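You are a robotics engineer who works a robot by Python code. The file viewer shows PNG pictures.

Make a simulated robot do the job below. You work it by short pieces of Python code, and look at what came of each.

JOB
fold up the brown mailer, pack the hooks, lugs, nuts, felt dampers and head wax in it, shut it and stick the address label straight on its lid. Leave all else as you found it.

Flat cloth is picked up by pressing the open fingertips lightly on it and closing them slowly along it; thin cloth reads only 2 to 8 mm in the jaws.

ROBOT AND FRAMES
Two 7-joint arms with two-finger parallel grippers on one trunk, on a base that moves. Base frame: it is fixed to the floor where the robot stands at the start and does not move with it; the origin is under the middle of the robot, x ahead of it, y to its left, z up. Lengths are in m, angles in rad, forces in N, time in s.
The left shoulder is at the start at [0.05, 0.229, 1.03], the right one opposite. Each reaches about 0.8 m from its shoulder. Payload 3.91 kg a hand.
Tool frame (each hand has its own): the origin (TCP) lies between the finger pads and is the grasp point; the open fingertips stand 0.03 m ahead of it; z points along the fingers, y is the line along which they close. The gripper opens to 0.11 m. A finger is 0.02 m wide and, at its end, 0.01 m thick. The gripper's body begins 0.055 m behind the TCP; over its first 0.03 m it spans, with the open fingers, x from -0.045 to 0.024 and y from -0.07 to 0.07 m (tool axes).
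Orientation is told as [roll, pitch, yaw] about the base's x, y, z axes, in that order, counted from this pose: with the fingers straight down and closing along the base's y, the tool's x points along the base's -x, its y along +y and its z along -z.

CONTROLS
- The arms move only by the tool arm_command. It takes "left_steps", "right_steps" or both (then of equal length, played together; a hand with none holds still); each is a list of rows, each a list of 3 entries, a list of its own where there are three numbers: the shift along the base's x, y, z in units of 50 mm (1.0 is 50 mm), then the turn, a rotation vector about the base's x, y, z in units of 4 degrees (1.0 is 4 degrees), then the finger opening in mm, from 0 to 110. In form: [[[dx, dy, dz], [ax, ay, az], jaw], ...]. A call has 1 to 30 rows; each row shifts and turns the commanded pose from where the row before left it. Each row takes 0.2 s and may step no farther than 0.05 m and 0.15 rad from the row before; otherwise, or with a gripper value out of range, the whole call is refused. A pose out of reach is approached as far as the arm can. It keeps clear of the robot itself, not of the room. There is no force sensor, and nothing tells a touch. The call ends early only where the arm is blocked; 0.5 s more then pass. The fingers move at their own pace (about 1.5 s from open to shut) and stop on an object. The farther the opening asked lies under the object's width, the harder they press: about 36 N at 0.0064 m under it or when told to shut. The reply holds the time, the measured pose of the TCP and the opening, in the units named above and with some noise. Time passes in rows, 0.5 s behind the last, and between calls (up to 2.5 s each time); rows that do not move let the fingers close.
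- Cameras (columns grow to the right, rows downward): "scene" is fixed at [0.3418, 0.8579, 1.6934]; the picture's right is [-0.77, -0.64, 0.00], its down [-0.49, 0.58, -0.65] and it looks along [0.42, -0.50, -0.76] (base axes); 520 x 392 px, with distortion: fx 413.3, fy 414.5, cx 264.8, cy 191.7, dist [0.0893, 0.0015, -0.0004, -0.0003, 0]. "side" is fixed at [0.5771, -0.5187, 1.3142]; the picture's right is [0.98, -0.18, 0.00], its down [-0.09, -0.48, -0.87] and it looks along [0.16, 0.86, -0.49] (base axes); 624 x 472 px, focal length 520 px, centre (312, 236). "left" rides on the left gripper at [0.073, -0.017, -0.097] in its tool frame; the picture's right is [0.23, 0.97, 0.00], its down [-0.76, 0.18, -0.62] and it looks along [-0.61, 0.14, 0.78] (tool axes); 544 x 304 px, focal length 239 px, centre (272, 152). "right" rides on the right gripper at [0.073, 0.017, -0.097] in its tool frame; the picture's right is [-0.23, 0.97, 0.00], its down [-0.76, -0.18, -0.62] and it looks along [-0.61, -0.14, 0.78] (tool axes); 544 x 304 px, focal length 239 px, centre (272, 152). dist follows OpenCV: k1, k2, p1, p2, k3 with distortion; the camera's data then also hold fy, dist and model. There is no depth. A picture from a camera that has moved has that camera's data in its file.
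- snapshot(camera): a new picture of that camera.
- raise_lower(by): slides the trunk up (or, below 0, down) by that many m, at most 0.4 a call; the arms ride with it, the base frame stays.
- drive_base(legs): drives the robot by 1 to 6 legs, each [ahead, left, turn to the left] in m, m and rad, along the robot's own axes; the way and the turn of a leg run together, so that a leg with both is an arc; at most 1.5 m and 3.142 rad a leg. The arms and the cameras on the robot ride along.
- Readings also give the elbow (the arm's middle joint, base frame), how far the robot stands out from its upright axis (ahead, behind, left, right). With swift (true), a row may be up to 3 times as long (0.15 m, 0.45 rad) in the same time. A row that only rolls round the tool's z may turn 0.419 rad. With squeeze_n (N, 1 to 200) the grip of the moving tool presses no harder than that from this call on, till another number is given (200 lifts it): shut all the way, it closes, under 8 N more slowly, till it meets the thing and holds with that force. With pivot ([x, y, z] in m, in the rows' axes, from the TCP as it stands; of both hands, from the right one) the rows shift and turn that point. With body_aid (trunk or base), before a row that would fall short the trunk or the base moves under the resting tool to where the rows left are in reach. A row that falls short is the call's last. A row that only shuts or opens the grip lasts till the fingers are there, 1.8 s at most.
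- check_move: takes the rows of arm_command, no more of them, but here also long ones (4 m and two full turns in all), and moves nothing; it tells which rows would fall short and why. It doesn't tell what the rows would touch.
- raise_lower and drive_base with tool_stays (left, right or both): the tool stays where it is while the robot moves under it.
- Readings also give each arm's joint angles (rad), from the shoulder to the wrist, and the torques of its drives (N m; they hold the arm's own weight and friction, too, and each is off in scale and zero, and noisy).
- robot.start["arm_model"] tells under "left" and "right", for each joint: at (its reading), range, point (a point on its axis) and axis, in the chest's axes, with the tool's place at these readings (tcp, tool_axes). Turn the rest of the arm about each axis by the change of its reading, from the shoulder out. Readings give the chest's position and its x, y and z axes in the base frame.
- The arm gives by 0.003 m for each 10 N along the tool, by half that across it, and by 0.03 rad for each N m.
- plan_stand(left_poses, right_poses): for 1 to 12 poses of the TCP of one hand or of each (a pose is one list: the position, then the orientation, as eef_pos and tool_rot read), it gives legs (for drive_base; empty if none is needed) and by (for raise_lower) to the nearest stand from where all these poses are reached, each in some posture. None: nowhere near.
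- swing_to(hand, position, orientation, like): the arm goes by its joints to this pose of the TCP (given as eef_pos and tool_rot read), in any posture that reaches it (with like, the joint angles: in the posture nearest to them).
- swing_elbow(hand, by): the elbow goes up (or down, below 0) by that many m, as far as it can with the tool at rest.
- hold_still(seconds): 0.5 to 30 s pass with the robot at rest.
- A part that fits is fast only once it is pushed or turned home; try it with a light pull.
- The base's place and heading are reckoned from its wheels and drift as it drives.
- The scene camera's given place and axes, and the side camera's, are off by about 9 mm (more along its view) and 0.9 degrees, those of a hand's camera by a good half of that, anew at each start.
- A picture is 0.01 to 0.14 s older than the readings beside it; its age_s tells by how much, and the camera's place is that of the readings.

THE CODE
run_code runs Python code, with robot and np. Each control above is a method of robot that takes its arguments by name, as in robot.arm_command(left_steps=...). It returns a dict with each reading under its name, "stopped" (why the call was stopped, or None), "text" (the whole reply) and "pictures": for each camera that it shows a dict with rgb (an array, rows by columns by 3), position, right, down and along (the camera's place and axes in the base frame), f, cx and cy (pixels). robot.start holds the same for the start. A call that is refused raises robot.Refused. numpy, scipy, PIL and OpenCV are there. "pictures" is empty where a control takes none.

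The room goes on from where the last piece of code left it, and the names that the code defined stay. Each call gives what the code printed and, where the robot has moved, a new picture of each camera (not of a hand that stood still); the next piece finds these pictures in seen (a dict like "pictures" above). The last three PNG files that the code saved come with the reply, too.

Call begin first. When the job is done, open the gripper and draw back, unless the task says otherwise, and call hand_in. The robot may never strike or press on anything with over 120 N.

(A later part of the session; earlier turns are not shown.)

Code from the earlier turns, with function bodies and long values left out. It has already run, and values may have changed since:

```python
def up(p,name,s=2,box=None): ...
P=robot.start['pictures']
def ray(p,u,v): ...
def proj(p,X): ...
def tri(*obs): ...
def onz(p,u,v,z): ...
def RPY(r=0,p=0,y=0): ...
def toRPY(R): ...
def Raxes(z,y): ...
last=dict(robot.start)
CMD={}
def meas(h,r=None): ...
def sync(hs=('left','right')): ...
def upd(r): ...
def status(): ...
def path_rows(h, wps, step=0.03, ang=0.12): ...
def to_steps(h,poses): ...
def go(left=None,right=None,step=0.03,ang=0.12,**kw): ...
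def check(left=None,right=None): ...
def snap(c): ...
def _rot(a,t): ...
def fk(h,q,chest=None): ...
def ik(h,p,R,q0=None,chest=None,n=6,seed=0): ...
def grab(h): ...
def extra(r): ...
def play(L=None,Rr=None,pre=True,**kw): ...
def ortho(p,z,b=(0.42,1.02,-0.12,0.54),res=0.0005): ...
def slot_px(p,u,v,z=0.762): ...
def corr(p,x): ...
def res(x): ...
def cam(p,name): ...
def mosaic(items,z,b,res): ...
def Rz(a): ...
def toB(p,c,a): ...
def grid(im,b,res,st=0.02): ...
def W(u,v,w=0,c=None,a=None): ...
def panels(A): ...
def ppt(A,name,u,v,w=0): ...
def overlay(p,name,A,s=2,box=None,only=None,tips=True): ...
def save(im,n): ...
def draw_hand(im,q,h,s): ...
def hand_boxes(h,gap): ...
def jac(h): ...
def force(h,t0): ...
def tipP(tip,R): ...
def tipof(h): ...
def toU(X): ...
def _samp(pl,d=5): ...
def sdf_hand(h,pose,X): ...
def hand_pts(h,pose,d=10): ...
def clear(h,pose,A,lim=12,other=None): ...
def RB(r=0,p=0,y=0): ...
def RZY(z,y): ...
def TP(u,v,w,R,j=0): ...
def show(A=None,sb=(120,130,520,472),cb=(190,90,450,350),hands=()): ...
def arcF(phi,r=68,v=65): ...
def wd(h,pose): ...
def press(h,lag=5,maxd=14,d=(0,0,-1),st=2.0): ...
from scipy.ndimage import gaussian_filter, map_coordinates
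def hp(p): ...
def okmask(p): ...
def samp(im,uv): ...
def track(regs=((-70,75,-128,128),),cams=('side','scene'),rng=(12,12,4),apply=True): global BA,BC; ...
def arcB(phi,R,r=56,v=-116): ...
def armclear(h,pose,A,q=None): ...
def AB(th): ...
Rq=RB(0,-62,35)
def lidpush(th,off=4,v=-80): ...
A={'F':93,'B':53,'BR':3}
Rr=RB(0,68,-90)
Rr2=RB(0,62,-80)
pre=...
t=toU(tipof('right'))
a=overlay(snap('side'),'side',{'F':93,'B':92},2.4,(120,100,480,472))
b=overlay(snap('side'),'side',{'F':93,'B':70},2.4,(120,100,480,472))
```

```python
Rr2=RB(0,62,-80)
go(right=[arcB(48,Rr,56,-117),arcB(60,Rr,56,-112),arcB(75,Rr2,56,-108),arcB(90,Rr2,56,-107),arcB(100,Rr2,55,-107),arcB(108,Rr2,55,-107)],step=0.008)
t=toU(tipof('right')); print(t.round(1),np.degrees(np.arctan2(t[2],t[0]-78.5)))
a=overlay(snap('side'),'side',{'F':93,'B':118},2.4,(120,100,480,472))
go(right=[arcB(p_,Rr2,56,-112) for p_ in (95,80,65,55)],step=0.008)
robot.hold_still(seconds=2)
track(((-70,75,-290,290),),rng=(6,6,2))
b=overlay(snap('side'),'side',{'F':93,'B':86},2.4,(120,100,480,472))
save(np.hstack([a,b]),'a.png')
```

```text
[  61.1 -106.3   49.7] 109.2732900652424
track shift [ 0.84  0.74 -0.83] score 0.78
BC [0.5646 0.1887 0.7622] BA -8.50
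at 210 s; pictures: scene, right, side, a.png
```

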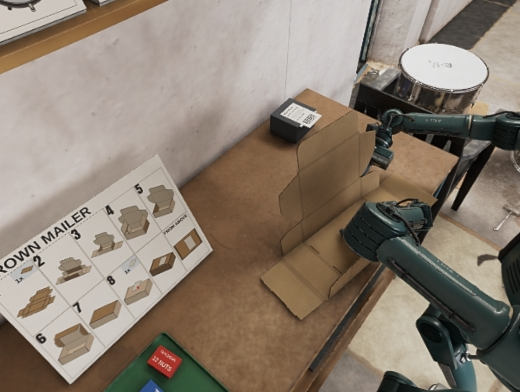

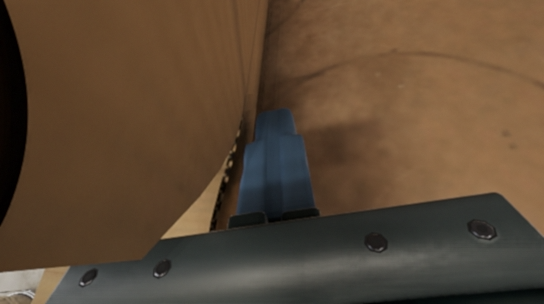

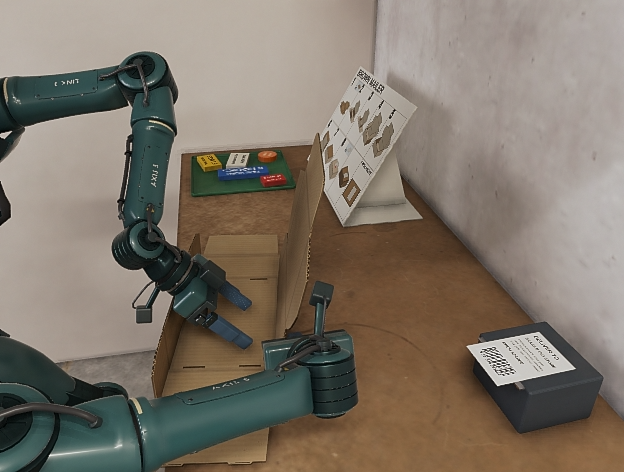

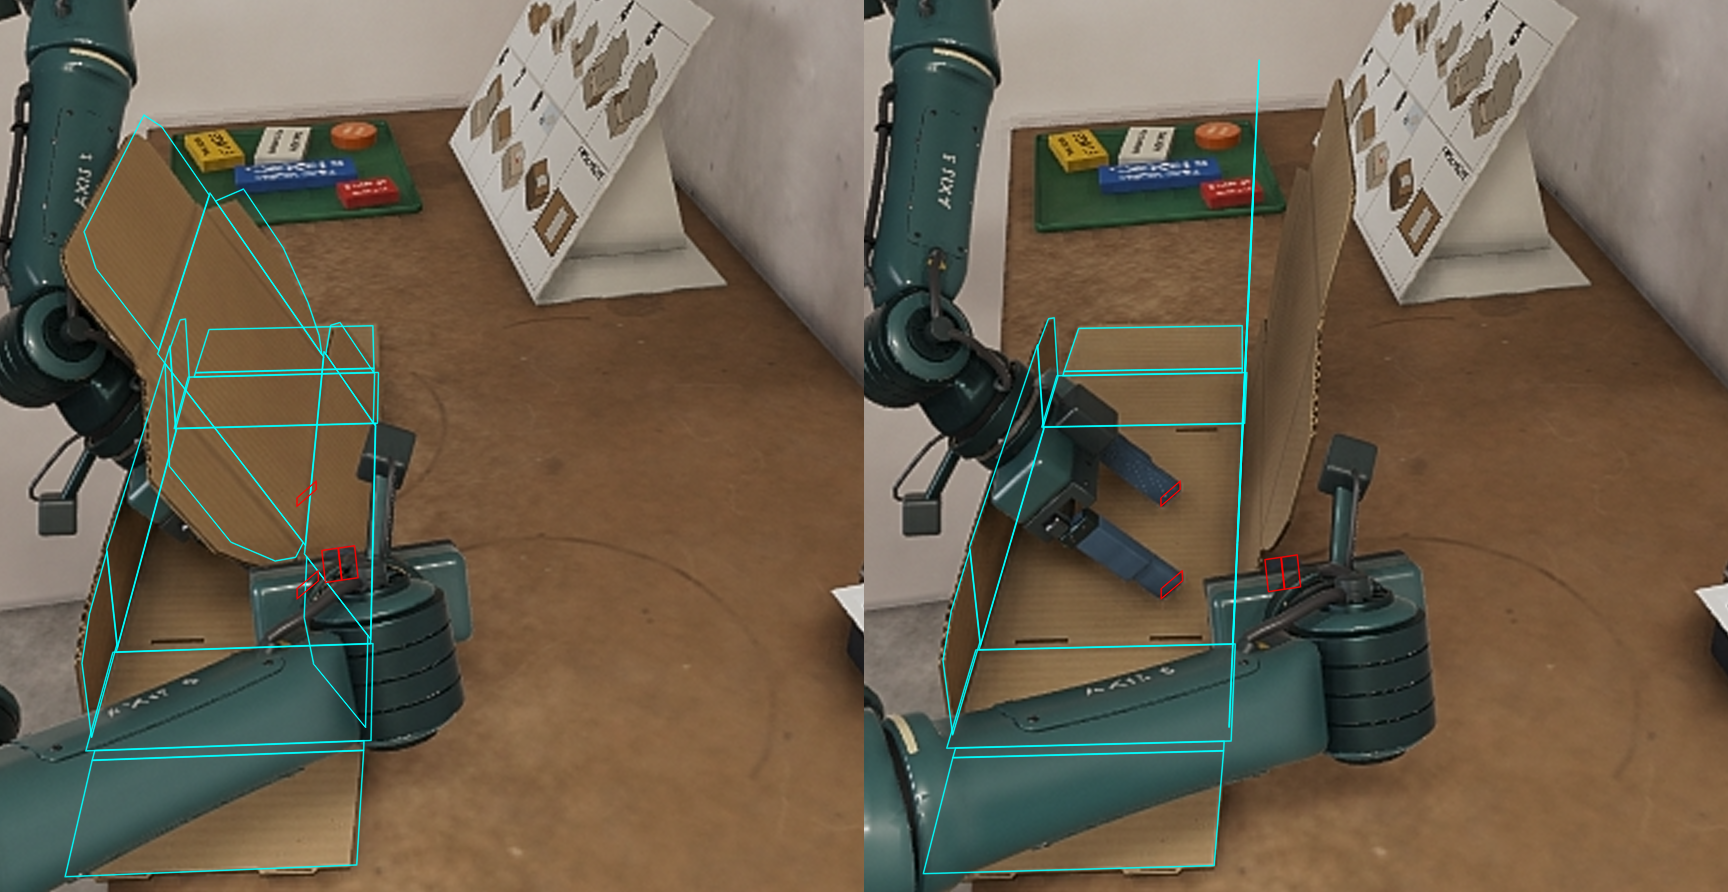

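```python
def lidang(lo=40,hi=135):
    # back-wall angle from the lid's outline in the side camera, by difference to the start picture
    p=snap('side'); q=cam(p,'side'); d=np.abs(gaussian_filter(p['rgb'].astype(float),(0.7,0.7,0))-gaussian_filter(P['side']['rgb'].astype(float),(0.7,0.7,0))).sum(-1)
    g=np.hypot(*np.gradient(gaussian_filter(p['rgb'].astype(float).mean(-1),0.8)))
    L=[(u,-108) for u in np.arange(315,370,4)]+[(386,v) for v in np.arange(-90,90,8)]+[(u,-181) for u in np.arange(228,280,4)]
    best=[]
    for th in np.arange(lo,hi,0.5):
        M=panels({'B':th})['tuck'][0]; X=np.array([W(*(M@np.array([u,v,-1.5,1.]))[:3]) for u,v in L]); uv=proj(q,X)
        best.append((np.minimum(samp(g,uv),12).mean(),th))
    return sorted(best)[::-1][:3]
print(lidang())
go(right=[arcB(p_,Rr2,56,-108) for p_ in (65,75,85,94)],step=0.008)
print(lidang()); robot.hold_still(seconds=20); print(lidang())
go(right=[arcB(p_,Rr2,56,-114) for p_ in (85,75,65,58)],step=0.008)
print(lidang()); robot.hold_still(seconds=5); print(lidang())
```

```text
[(np.float64(11.429584035443142), np.float64(76.0)), (np.float64(8.98702116434314), np.float64(76.5)), (np.float64(6.809806893175829), np.float64(73.0))]
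[(np.float64(7.4164711538569295), np.float64(107.0)), (np.float64(7.197636036440023), np.float64(106.5)), (np.float64(6.914385598421949), np.float64(107.5))]
[(np.float64(7.786413754170008), np.float64(107.0)), (np.float64(6.705715535013029), np.float64(121.5)), (np.float64(6.613863088852212), np.float64(108.0))]
[(np.float64(11.754566827313074), np.float64(76.5)), (np.float64(7.187322026241487), np.float64(77.0)), (np.float64(6.710375028769334), np.float64(69.0))]
[(np.float64(11.747701957725075), np.float64(76.5)), (np.float64(6.932398576487384), np.float64(76.0)), (np.float64(6.913715401880813), np.float64(77.0))]
at 239 s; pictures: scene, right, side
```

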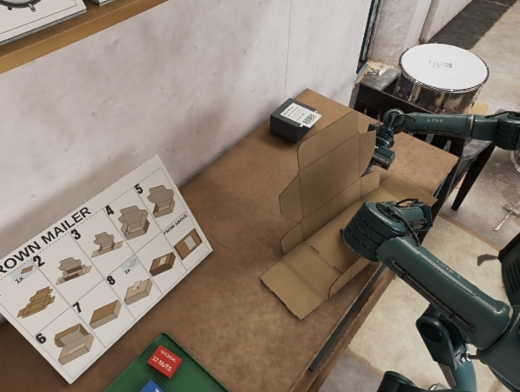

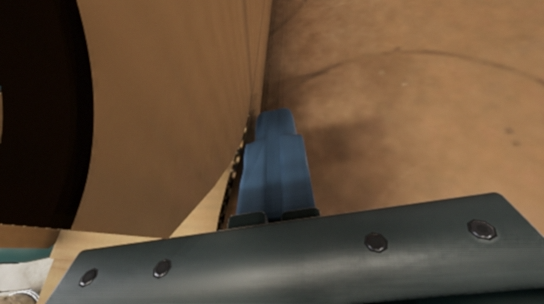

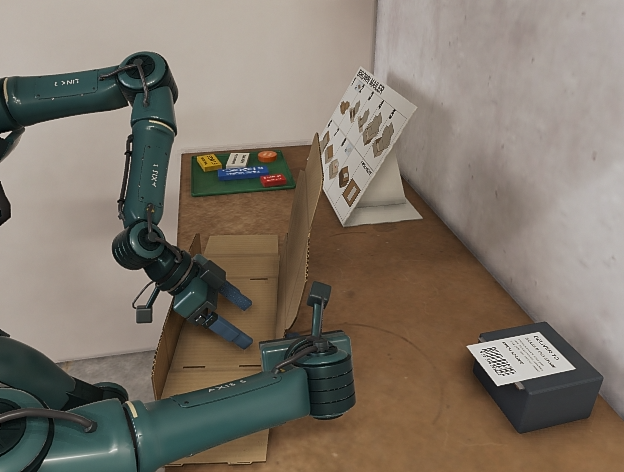

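```python
def phim(): t=toU(tipof('right')); return round(float(np.degrees(np.arctan2(t[2],t[0]-78.5))),1),round(float(np.hypot(t[2],t[0]-78.5)),1)
la=lambda *a:[(round(float(x),1),float(y)) for x,y in lidang(*a)[:2]]
go(right=[arcB(p_,Rr2,55,-107) for p_ in (65,75,85,95,105,114)],step=0.008)
print(phim(),la(),last['right_joint torques'])
for p_ in (104,94,86,79,72,66):
    go(right=[arcB(p_,Rr2,55,-109)],step=0.006); print(p_,phim(),la(),last['right_joint torques'])
```

```text
(111.8, 54.0) [(8.2, 123.0), (6.6, 122.5)] [9.84, 1.77, 5.11, 4.44, 1.04, 1.64, 0.1]
104 (106.0, 55.8) [(6.7, 122.0), (6.7, 121.5)] [10.05, 2.56, 5.65, 1.02, 0.42, 0.49, -0.12]
94 (95.9, 52.8) [(6.7, 122.0), (6.6, 121.5)] [11.74, 1.46, 5.88, 1.48, 0.55, 0.18, -0.06]
86 (87.6, 54.3) [(8.1, 75.0), (6.9, 74.5)] [12.85, 1.87, 6.61, 2.04, 0.84, 0.07, 0.01]
79 (79.6, 53.3) [(7.8, 73.0), (7.1, 75.0)] [12.97, 1.81, 6.44, 1.56, 0.8, 0.07, -0.05]
72 (72.9, 52.8) [(7.4, 75.0), (7.2, 73.0)] [13.09, 2.53, 6.61, 1.05, 0.84, 0.04, -0.11]
66 (66.2, 53.7) [(7.3, 85.0), (7.2, 73.0)] [13.5, 1.77, 6.49, 1.59, 0.71, -0.07, -0.03]
at 247 s; pictures: scene, right, side
```

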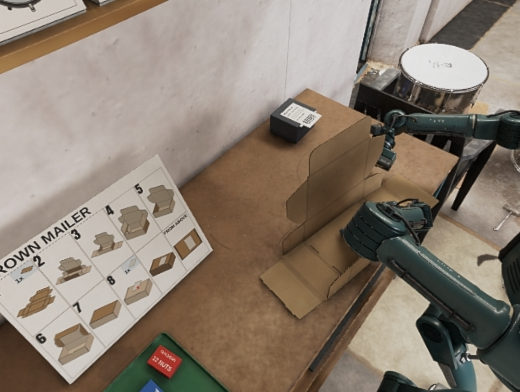

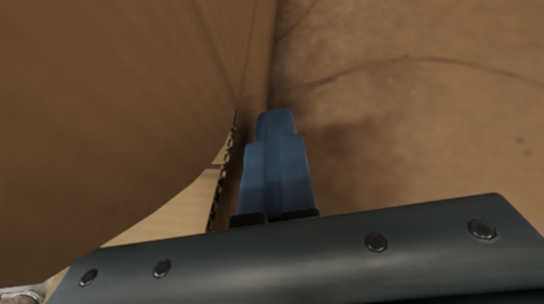

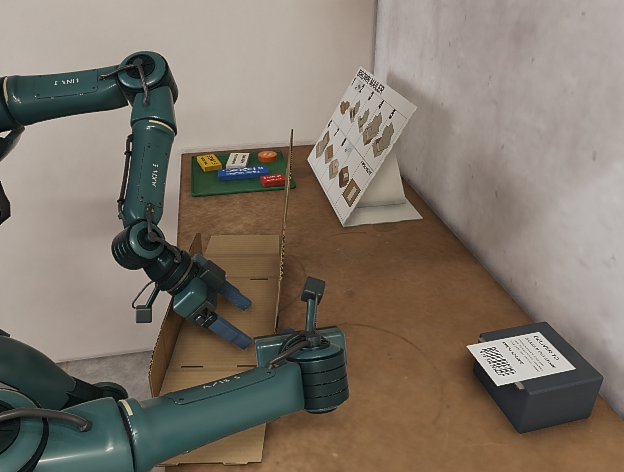

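```python
go(right=[arcB(55,Rr2,58,-125),TP(125,-230,70,Rr2)],step=0.015)
go(right=[TP(60,-300,130,RB(0,30,-60))])
track(((-70,75,-290,290),),rng=(6,6,3))
status(); show({'F':93,'B':85},hands=('right',))
```

```text
track shift [-0.81  0.89 -0.98] score 0.54
BC [0.5637 0.1896 0.7622] BA -9.47
left pos [0.5733 0.1583 0.7923] rpy [ -0.2 -43.1  -3.7] gap 0.0895 err mm [-2.1  0.2  6.7] q [ 1.74 -0.02 -2.19  1.79  0.78 -1.18  2.1 ] elb [0.4654, 0.4072, 1.106]
right pos [ 0.5835 -0.1283  0.9182] rpy [ -0.1  29.6 -68.5] gap 0.0003 err mm [-1.6  2.5  0. ] q [ 1.49  1.06 -1.4   1.38 -1.11  1.68 -1.58] elb [0.3311, -0.2921, 1.061]
t 250.7 base [0.1073, 0.1981, 0.006] chest [0.1069, 0.1995, 1.0705]
at 251 s; pictures: scene, right, side, a.png, right.png
```

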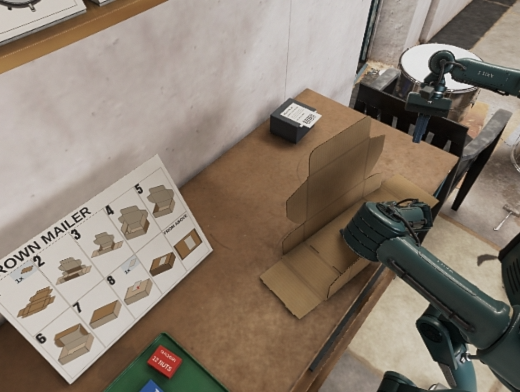

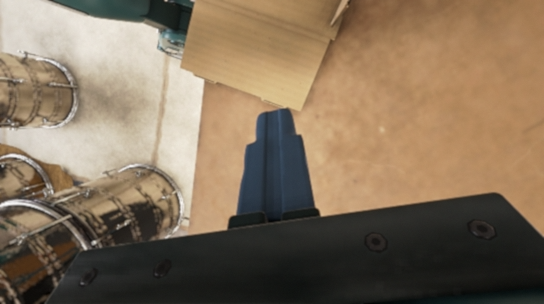

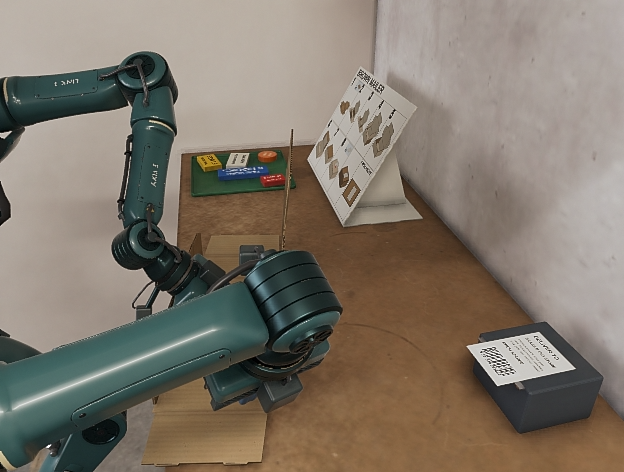

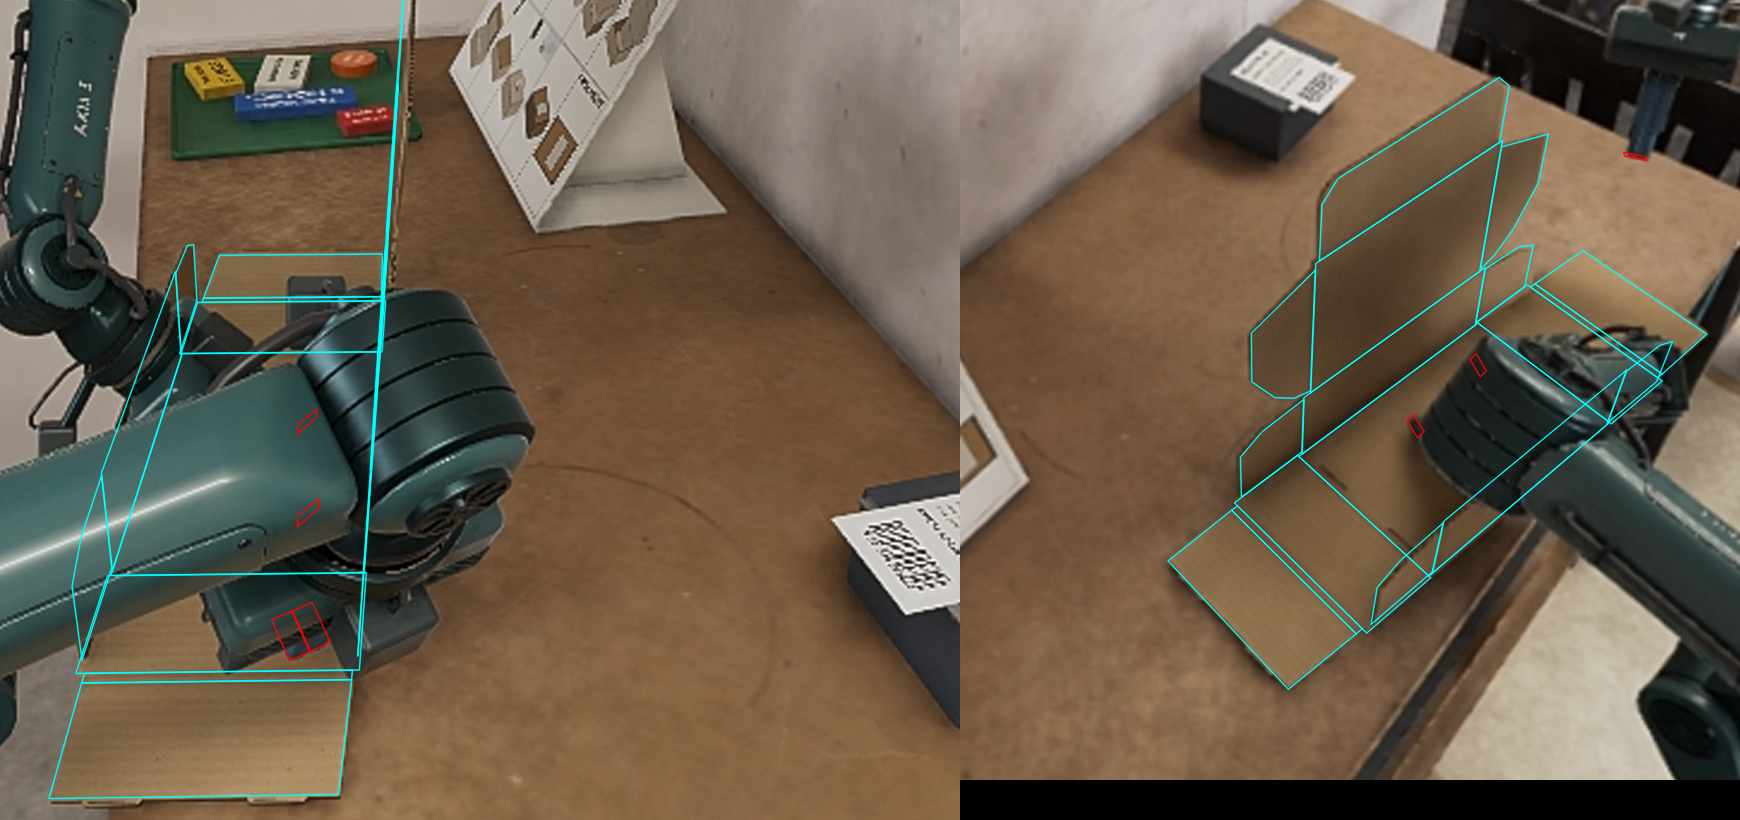

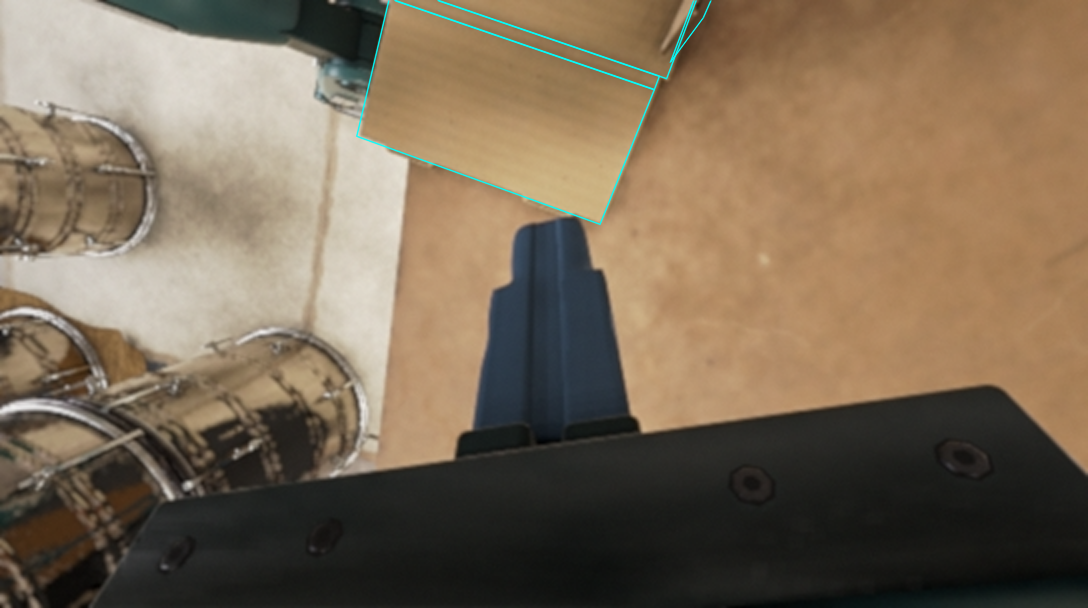

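```python
A={'F':93,'B':85,'BR':3}
Rh=RB(0,-10,0)
wpH=[TP(30,-28,16,RB(0,-42,5),90),TP(10,10,18,RB(0,-22,0),90),TP(0,50,15,Rh,90)]
for po in path_rows('left',wpH): 
    c=clear('left',po,A,lim=4)
    if c: print(c)
go(left=wpH,step=0.02)
go(left=[TP(0,50,3,Rh,90)]); press('left',5.5)
track(((-70,75,-290,290),),rng=(6,6,2))
def earpose(fb,s,beta,R,r=50,w=17,off=12):
    # fb=-1 front,+1 back ; s=+1 left,-1 right
    b=np.radians(beta); u=fb*(79+ (w*0.087 if fb>0 else 0))-fb*(r*np.sin(b)-off*np.cos(b)); v=s*(120+r*np.cos(b)+off*np.sin(b))
    return TP(u,v,w,R)
def Rear(fb,s,beta):
    if fb<0: yaw=np.interp(beta,[0,125],[-95,-85])
    else: yaw=np.interp(beta,[0,40,125],[-88,-90,-125])
    return RB(0,48,yaw if s<0 else -yaw)
for fb,k in ((-1,'FR'),(1,'BR')):
    for be in (-15,0,30,60,90,110,130):
        po=earpose(fb,-1,be,Rear(fb,-1,be)); print(k,be,wd('right',po),clear('right',po,{**A,k:max(be,0)},other=CMD['left']))
```

```text
left press: tip [ 0.1 51.4  2.7] lag 5.7 F [  3.7  -7.1 -15.3]
track shift [-0.21  0.02 -0.08] score 0.52
BC [0.5635 0.1897 0.7622] BA -9.55
FR -15 0.289 []
FR 0 0.301 ['FR:F+ 1', 'SR:f+ 10']
FR 30 0.33 ['FR:f+ 1', 'SR:f+ 10', 'table 12']
FR 60 0.355 ['FR:f+ 2', 'SR:f- 10', 'table 12']
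FR 90 0.371 ['FR:f+ 5', 'SR:f+ 10', 'table 12']
FR 110 0.376 ['base:f+ 10', 'FR:f- 3', 'SR:f- 10', 'table 12']
FR 130 0.375 ['base:f- 10', 'FR:f- 0', 'table 12']
BR -15 0.499 ['BR:F- 8', 'table 12']
BR 0 0.487 ['BR:F- -4', 'SR:f- 10', 'table 12']
BR 30 0.458 ['BR:f- 0', 'SR:f- 10', 'table 12']
BR 60 0.412 ['BR:f- 2', 'SR:f+ 10', 'table 12']
BR 90 0.367 ['BR:f- 3', 'SR:f- 10', 'table 12']
BR 110 0.347 ['base:f+ 10', 'FR:body 7', 'BR:f- 4', 'SR:f+ 10', 'table 12']
BR 130 0.342 ['base:f- 10', 'FR:body 4', 'BR:f+ 5', 'table 12']
at 254 s; pictures: scene, left, side
```

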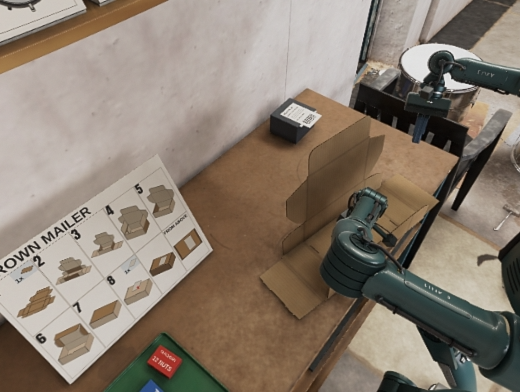

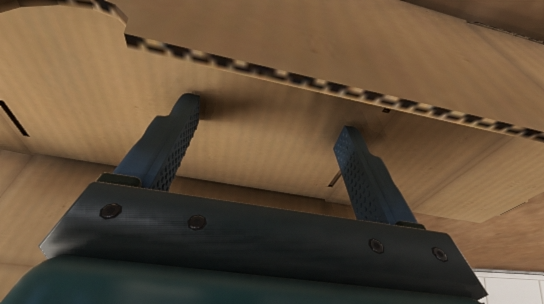

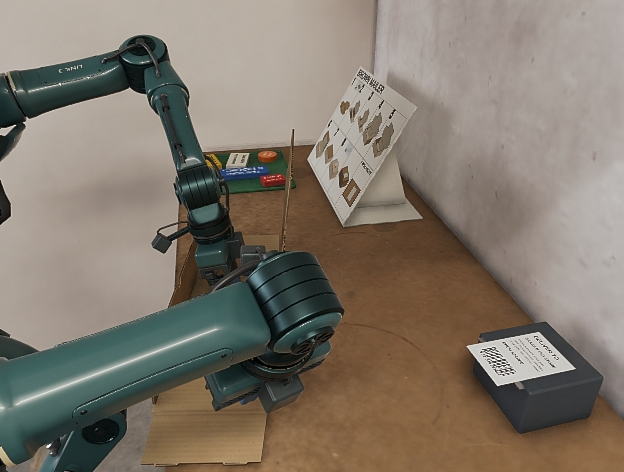

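```python
def Rear(fb,s,beta):
    if fb<0: yaw=np.interp(beta,[0,125],[-95,-85])
    else: yaw=np.interp(beta,[0,40,125],[-86,-90,-119])
    return RB(0,48,yaw if s<0 else -yaw)
def EP(fb,s,be,**k): return earpose(fb,s,be,Rear(fb,s,be),**k)
go(right=[TP(110,-240,70,Rear(1,-1,0)),EP(1,-1,-15,r=75),EP(1,-1,-12)],step=0.025)
go(right=[EP(1,-1,b,off=np.interp(b,[0,60],[12,8])) for b in range(0,121,10)]+[EP(1,-1,123,off=8)],step=0.012)
a=overlay(snap('right'),'right',{**A,'BR':123},1.5,tips=False,only=['B','BR','base'])
go(right=[EP(1,-1,b,off=10) for b in range(110,49,-15)]+[TP(10,-215,70,RB(0,35,-90))],step=0.012)
b=overlay(snap('right'),'right',{**A,'BR':85},1.5,tips=False,only=['B','BR','base','F','FR'])
save(np.hstack([a,b]),'b.png'); show({**A,'BR':85})
```

```text
at 264 s; pictures: scene, right, side, b.png, a.png
```

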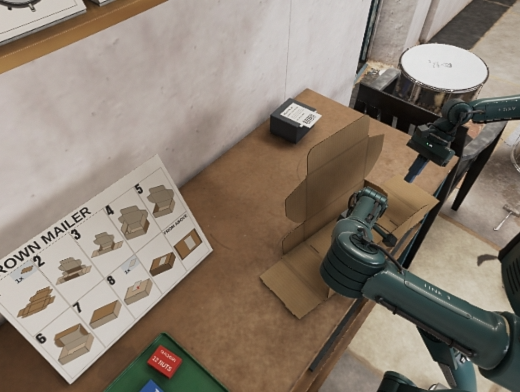

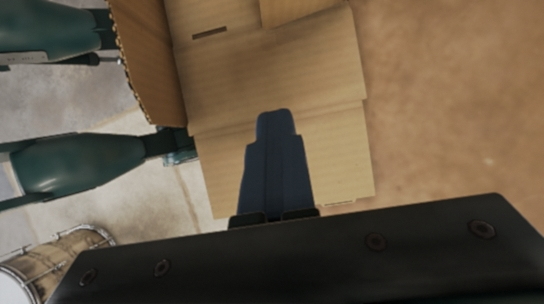

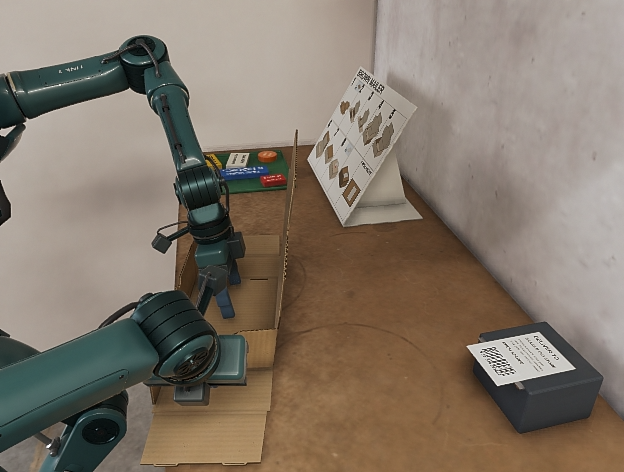

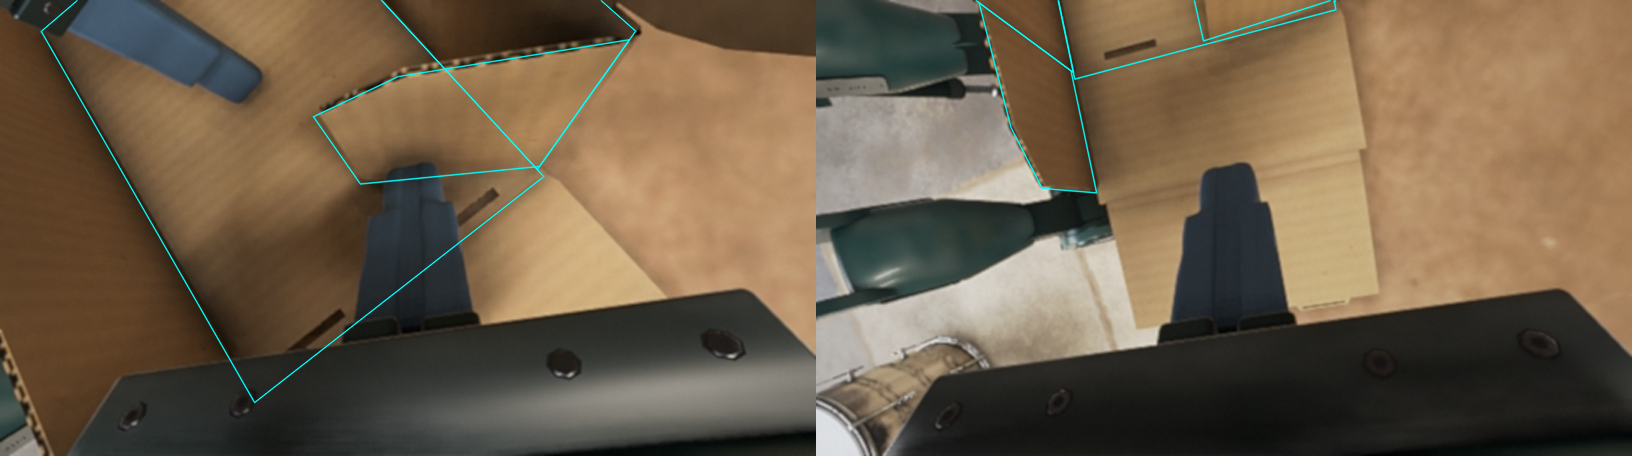

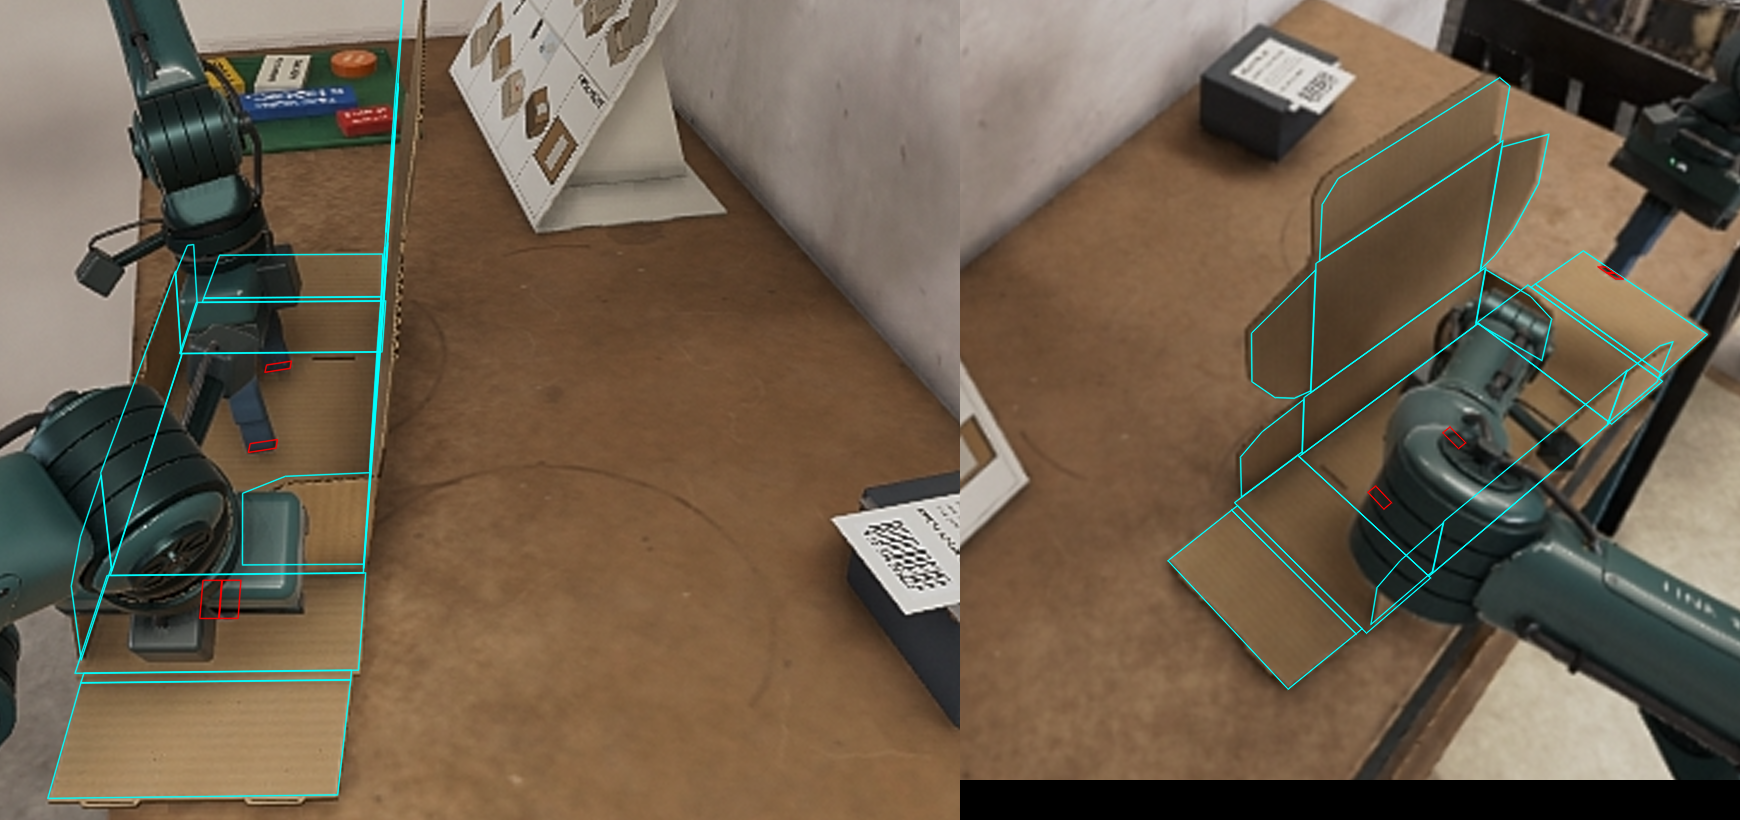

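```python
A={'F':93,'B':83.5,'BR':80}
pre=[TP(-20,-235,70,RB(0,45,-90)),TP(-105,-235,60,Rear(-1,-1,0)),EP(-1,-1,-15,r=70),EP(-1,-1,-12)]
for po in path_rows('right',pre):
    c=clear('right',po,A,lim=6)
    if c: print(c)
go(right=pre,step=0.025)
go(right=[EP(-1,-1,b,off=np.interp(b,[0,60],[12,8])) for b in range(0,121,10)]+[EP(-1,-1,124,off=9)],step=0.012)
a=overlay(snap('right'),'right',{**A,'FR':124},1.5,tips=False,only=['B','BR','base','F','FR'])
go(right=[EP(-1,-1,b,off=10) for b in range(110,49,-15)]+[TP(-10,-185,60,RB(0,45,-90)),TP(0,-170,110,RB(0,45,-90))],step=0.012)
b=overlay(snap('right'),'right',{**A,'FR':82},1.5,tips=False,only=['B','BR','base','F','FR'])
save(np.hstack([a,b]),'b.png')
```

```text
at 274 s; pictures: scene, right, side, b.png
```

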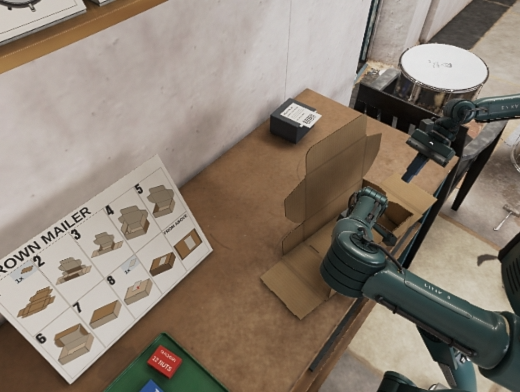

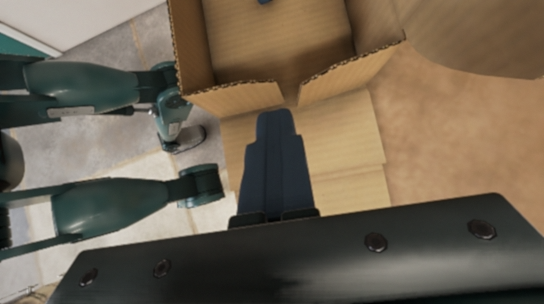

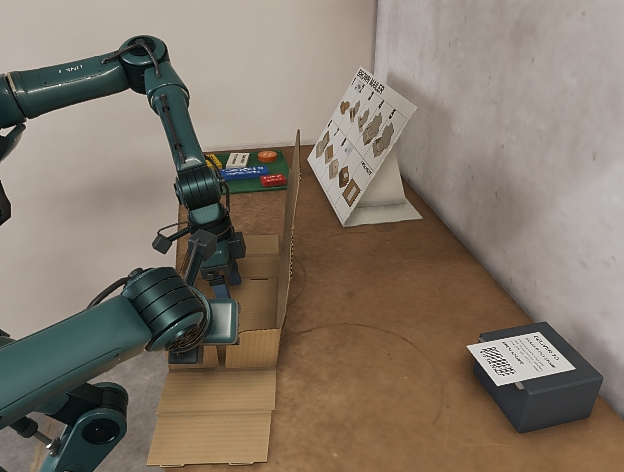

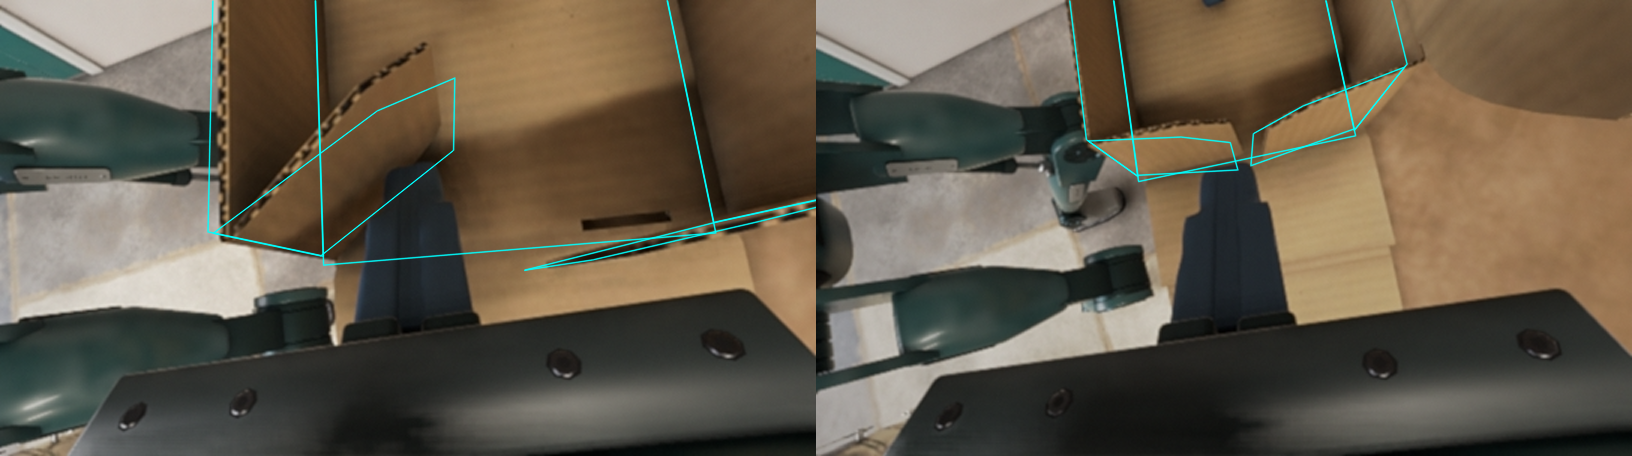

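```python
A={'F':92,'B':83,'BR':80,'FR':90}
go(left=[TP(0,50,110,RB(0,-10,0),60),TP(-30,250,130,RB(0,20,50),0)],step=0.025)
track(((-70,75,-290,290),),rng=(6,6,3))
go(right=[TP(-10,-100,120,RB(0,20,-90))])
b=overlay(snap('right'),'right',A,2,tips=False,only=['B','BR','base','F','FR']); save(b,'b.png')
status()
```

```text
track shift [ 1.83 -1.54  0.99] score 0.70
BC [0.5654 0.1881 0.7622] BA -8.56
left pos [0.5828 0.4477 0.9204] rpy [-0.2 20.2 40.6] gap 0.0 err mm [-0.4 -0.1  0. ] q [ 1.92  0.8  -2.05  1.47  2.18 -1.48  1.24] elb [0.3739, 0.6374, 1.15]
right pos [0.5386 0.0812 0.9088] rpy [  0.1  19.3 -98.7] gap 0.0003 err mm [-0.5  0.6 -1.6] q [ 1.71  0.82 -1.71  1.95 -1.39  1.18 -0.32] elb [0.383, -0.2399, 1.1077]
t 278.5 base [0.1073, 0.1981, 0.006] chest [0.1067, 0.2, 1.0782]
at 278 s; pictures: scene, right, left, side, b.png
```

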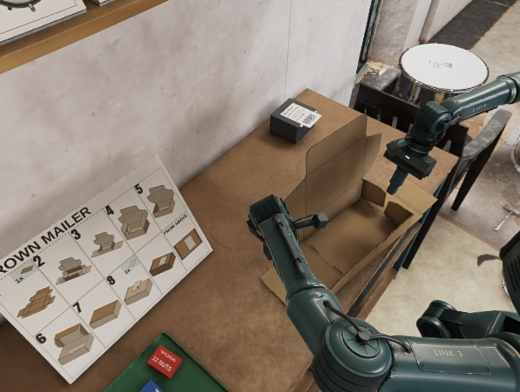

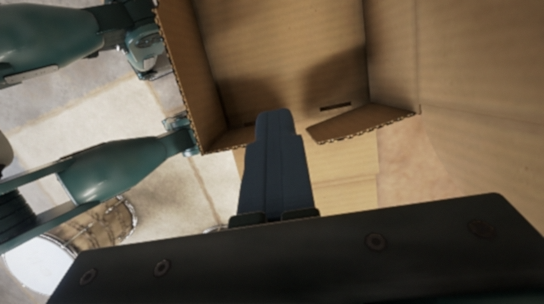

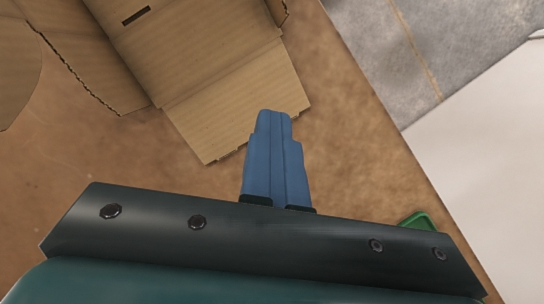

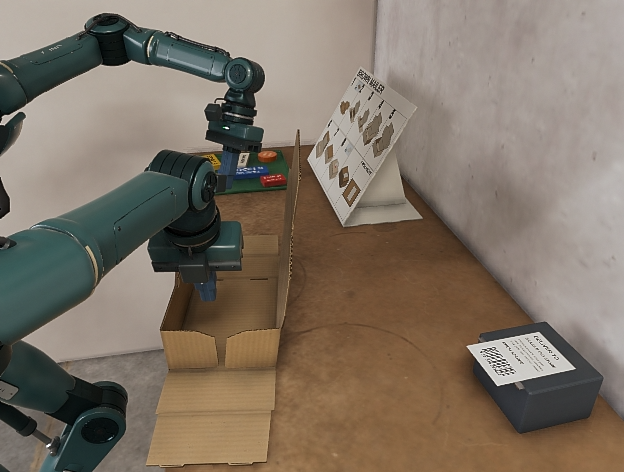

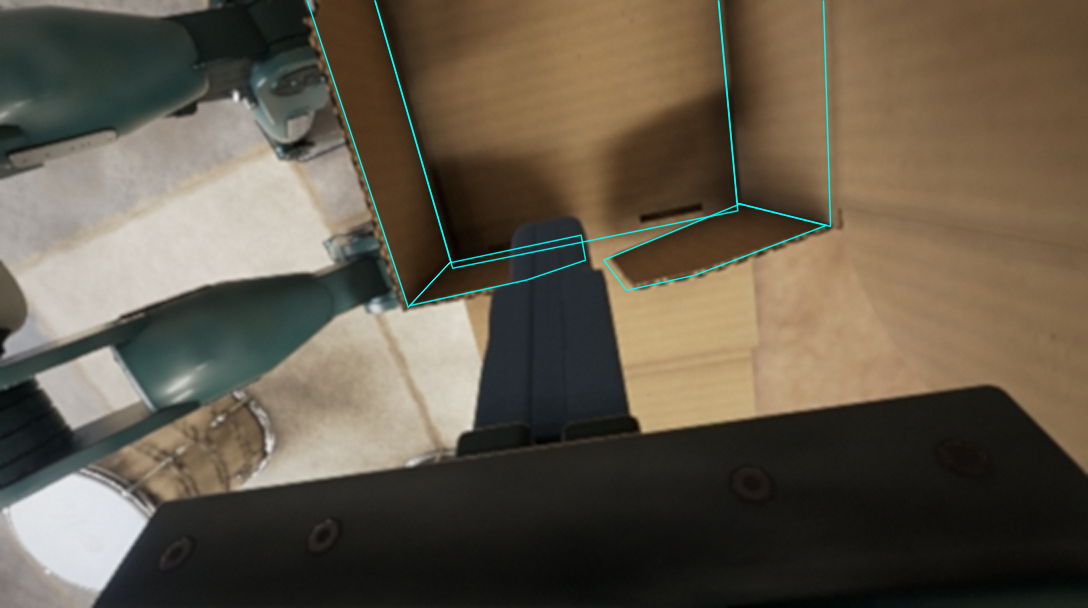

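```python
Rh=RB(0,-10,0)
wpH=[TP(-10,-45,125,RB(0,0,-45),60),TP(0,-45,115,Rh,80),TP(0,-45,12,Rh,80)]
for po in path_rows('right',wpH): 
    c=clear('right',po,A,lim=5)
    if c: print(c)
go(right=wpH,step=0.025); go(right=[TP(0,-45,2,Rh,80)]); press('right',6)
track(((-70,75,-290,290),),rng=(3,3,1))
A['B']=83
def earpose(fb,s,beta,R,r=50,w=17,off=12):
    b=np.radians(beta); u=fb*(79+ (w*0.12 if fb>0 else 0))-fb*(r*np.sin(b)-off*np.cos(b)); v=s*(120+r*np.cos(b)+off*np.sin(b))
    return TP(u,v,w,R)
pre=[TP(60,260,90,Rear(1,1,0)),TP(112,240,60,Rear(1,1,0)),EP(1,1,-15,r=75),EP(1,1,-12)]
fold=[EP(1,1,b,off=np.interp(b,[0,60],[12,8])) for b in range(0,121,10)]+[EP(1,1,125,off=8)]
for po in path_rows('left',pre):
    c=clear('left',po,A,lim=6)
    if c: print(c)
print(clear('left',fold[-1],{**A,'BL':125},other=CMD['right']))
check(left=pre+fold)
```

```text
right press: tip [ -0.8 -42.3   2.4] lag 6.4 F [  2.5   2.  -11.4]
track shift [ 0.19  0.13 -0.04] score 0.57
BC [0.5656 0.1883 0.7622] BA -8.60
['BL:F+ 6']
['base:f- 10', 'FL:body 12', 'BL:f- 2', 'table 12']
left hand would fall short: row 2 (row 2: the arm is stretched; short by 0.007 m and 0.0 rad; another posture of the arm reaches the last pose; with body_aid the robot looks for a place from which the rows are in reach)
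at 285 s; pictures: scene, right, side
```

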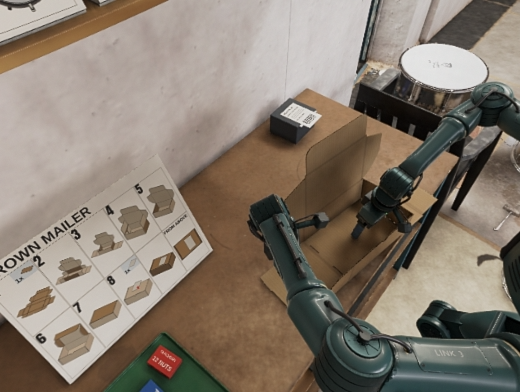

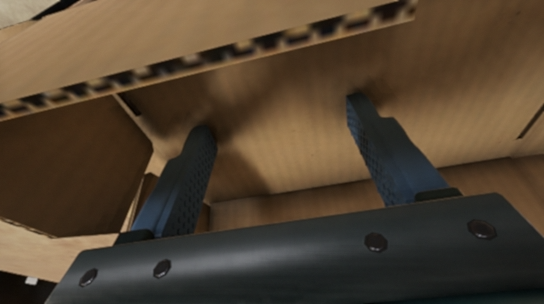

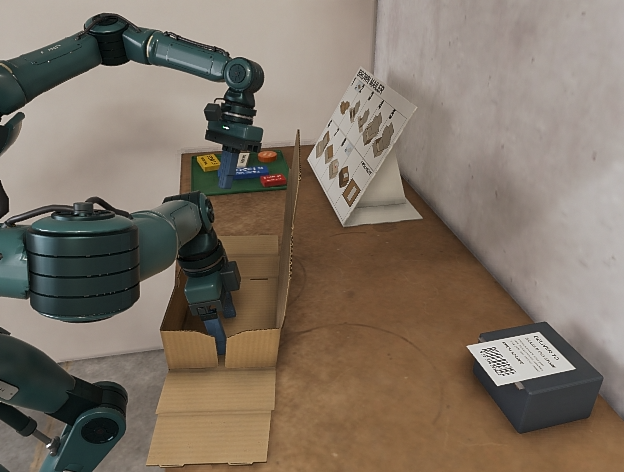

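```python
def Rear(fb,s,beta):
    if fb<0: yaw=np.interp(beta,[0,125],[-95,-85])
    else: yaw=np.interp(beta,[0,40,125],[-93,-93,-119])
    return RB(0,48,yaw if s<0 else -yaw)
pre=[TP(60,250,80,Rear(1,1,0)),TP(104,228,45,Rear(1,1,0)),EP(1,1,-12,r=75),EP(1,1,-12)]
fold=[EP(1,1,b,off=np.interp(b,[0,60],[12,8])) for b in range(0,121,10)]+[EP(1,1,125,off=8)]
for po in path_rows('left',pre):
    c=clear('left',po,A,lim=4)
    if c: print(c)
go(left=pre,step=0.025); go(left=fold,step=0.012)
a=overlay(snap('left'),'left',{**A,'BL':125},1.5,tips=False,only=['B','BL','base','F','FL'])
go(left=[EP(1,1,b,off=10) for b in range(110,49,-15)]+[TP(10,215,60,RB(0,45,90))],step=0.012)
track(((-70,75,-290,290),),rng=(6,6,2))
A['BL']=82
go(left=[TP(-20,235,60,RB(0,45,90)),TP(-105,235,60,Rear(-1,1,0)),EP(-1,1,-15,r=70),EP(-1,1,-12)],step=0.025)
go(left=[EP(-1,1,b,off=np.interp(b,[0,60],[12,8])) for b in range(0,111,10)]+[EP(-1,1,118,off=9)],step=0.012)
b=overlay(snap('left'),'left',{**A,'FL':120},1.5,tips=False,only=['B','BL','base','F','FL'])
go(left=[EP(-1,1,b,off=10) for b in range(105,49,-15)]+[TP(-10,185,60,RB(0,45,90)),TP(0,160,110,RB(0,45,90))],step=0.012)
track(((-70,75,-290,290),),rng=(6,6,2))
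c=overlay(snap('left'),'left',{**A,'FL':82},1.5,tips=False,only=['B','BL','base','F','FL'])
save(np.vstack([np.hstack([a,b]),np.hstack([c,c*0])]),'b.png')
```

```text
['BL:F+ 2']
track shift [-0.39  0.06  0.09] score 0.44
BC [0.5652 0.1883 0.7622] BA -8.52
track shift [ 1.22  0.13 -0.21] score 0.42
BC [0.5664 0.1884 0.7622] BA -8.73
at 306 s; pictures: scene, left, side, b.png
```

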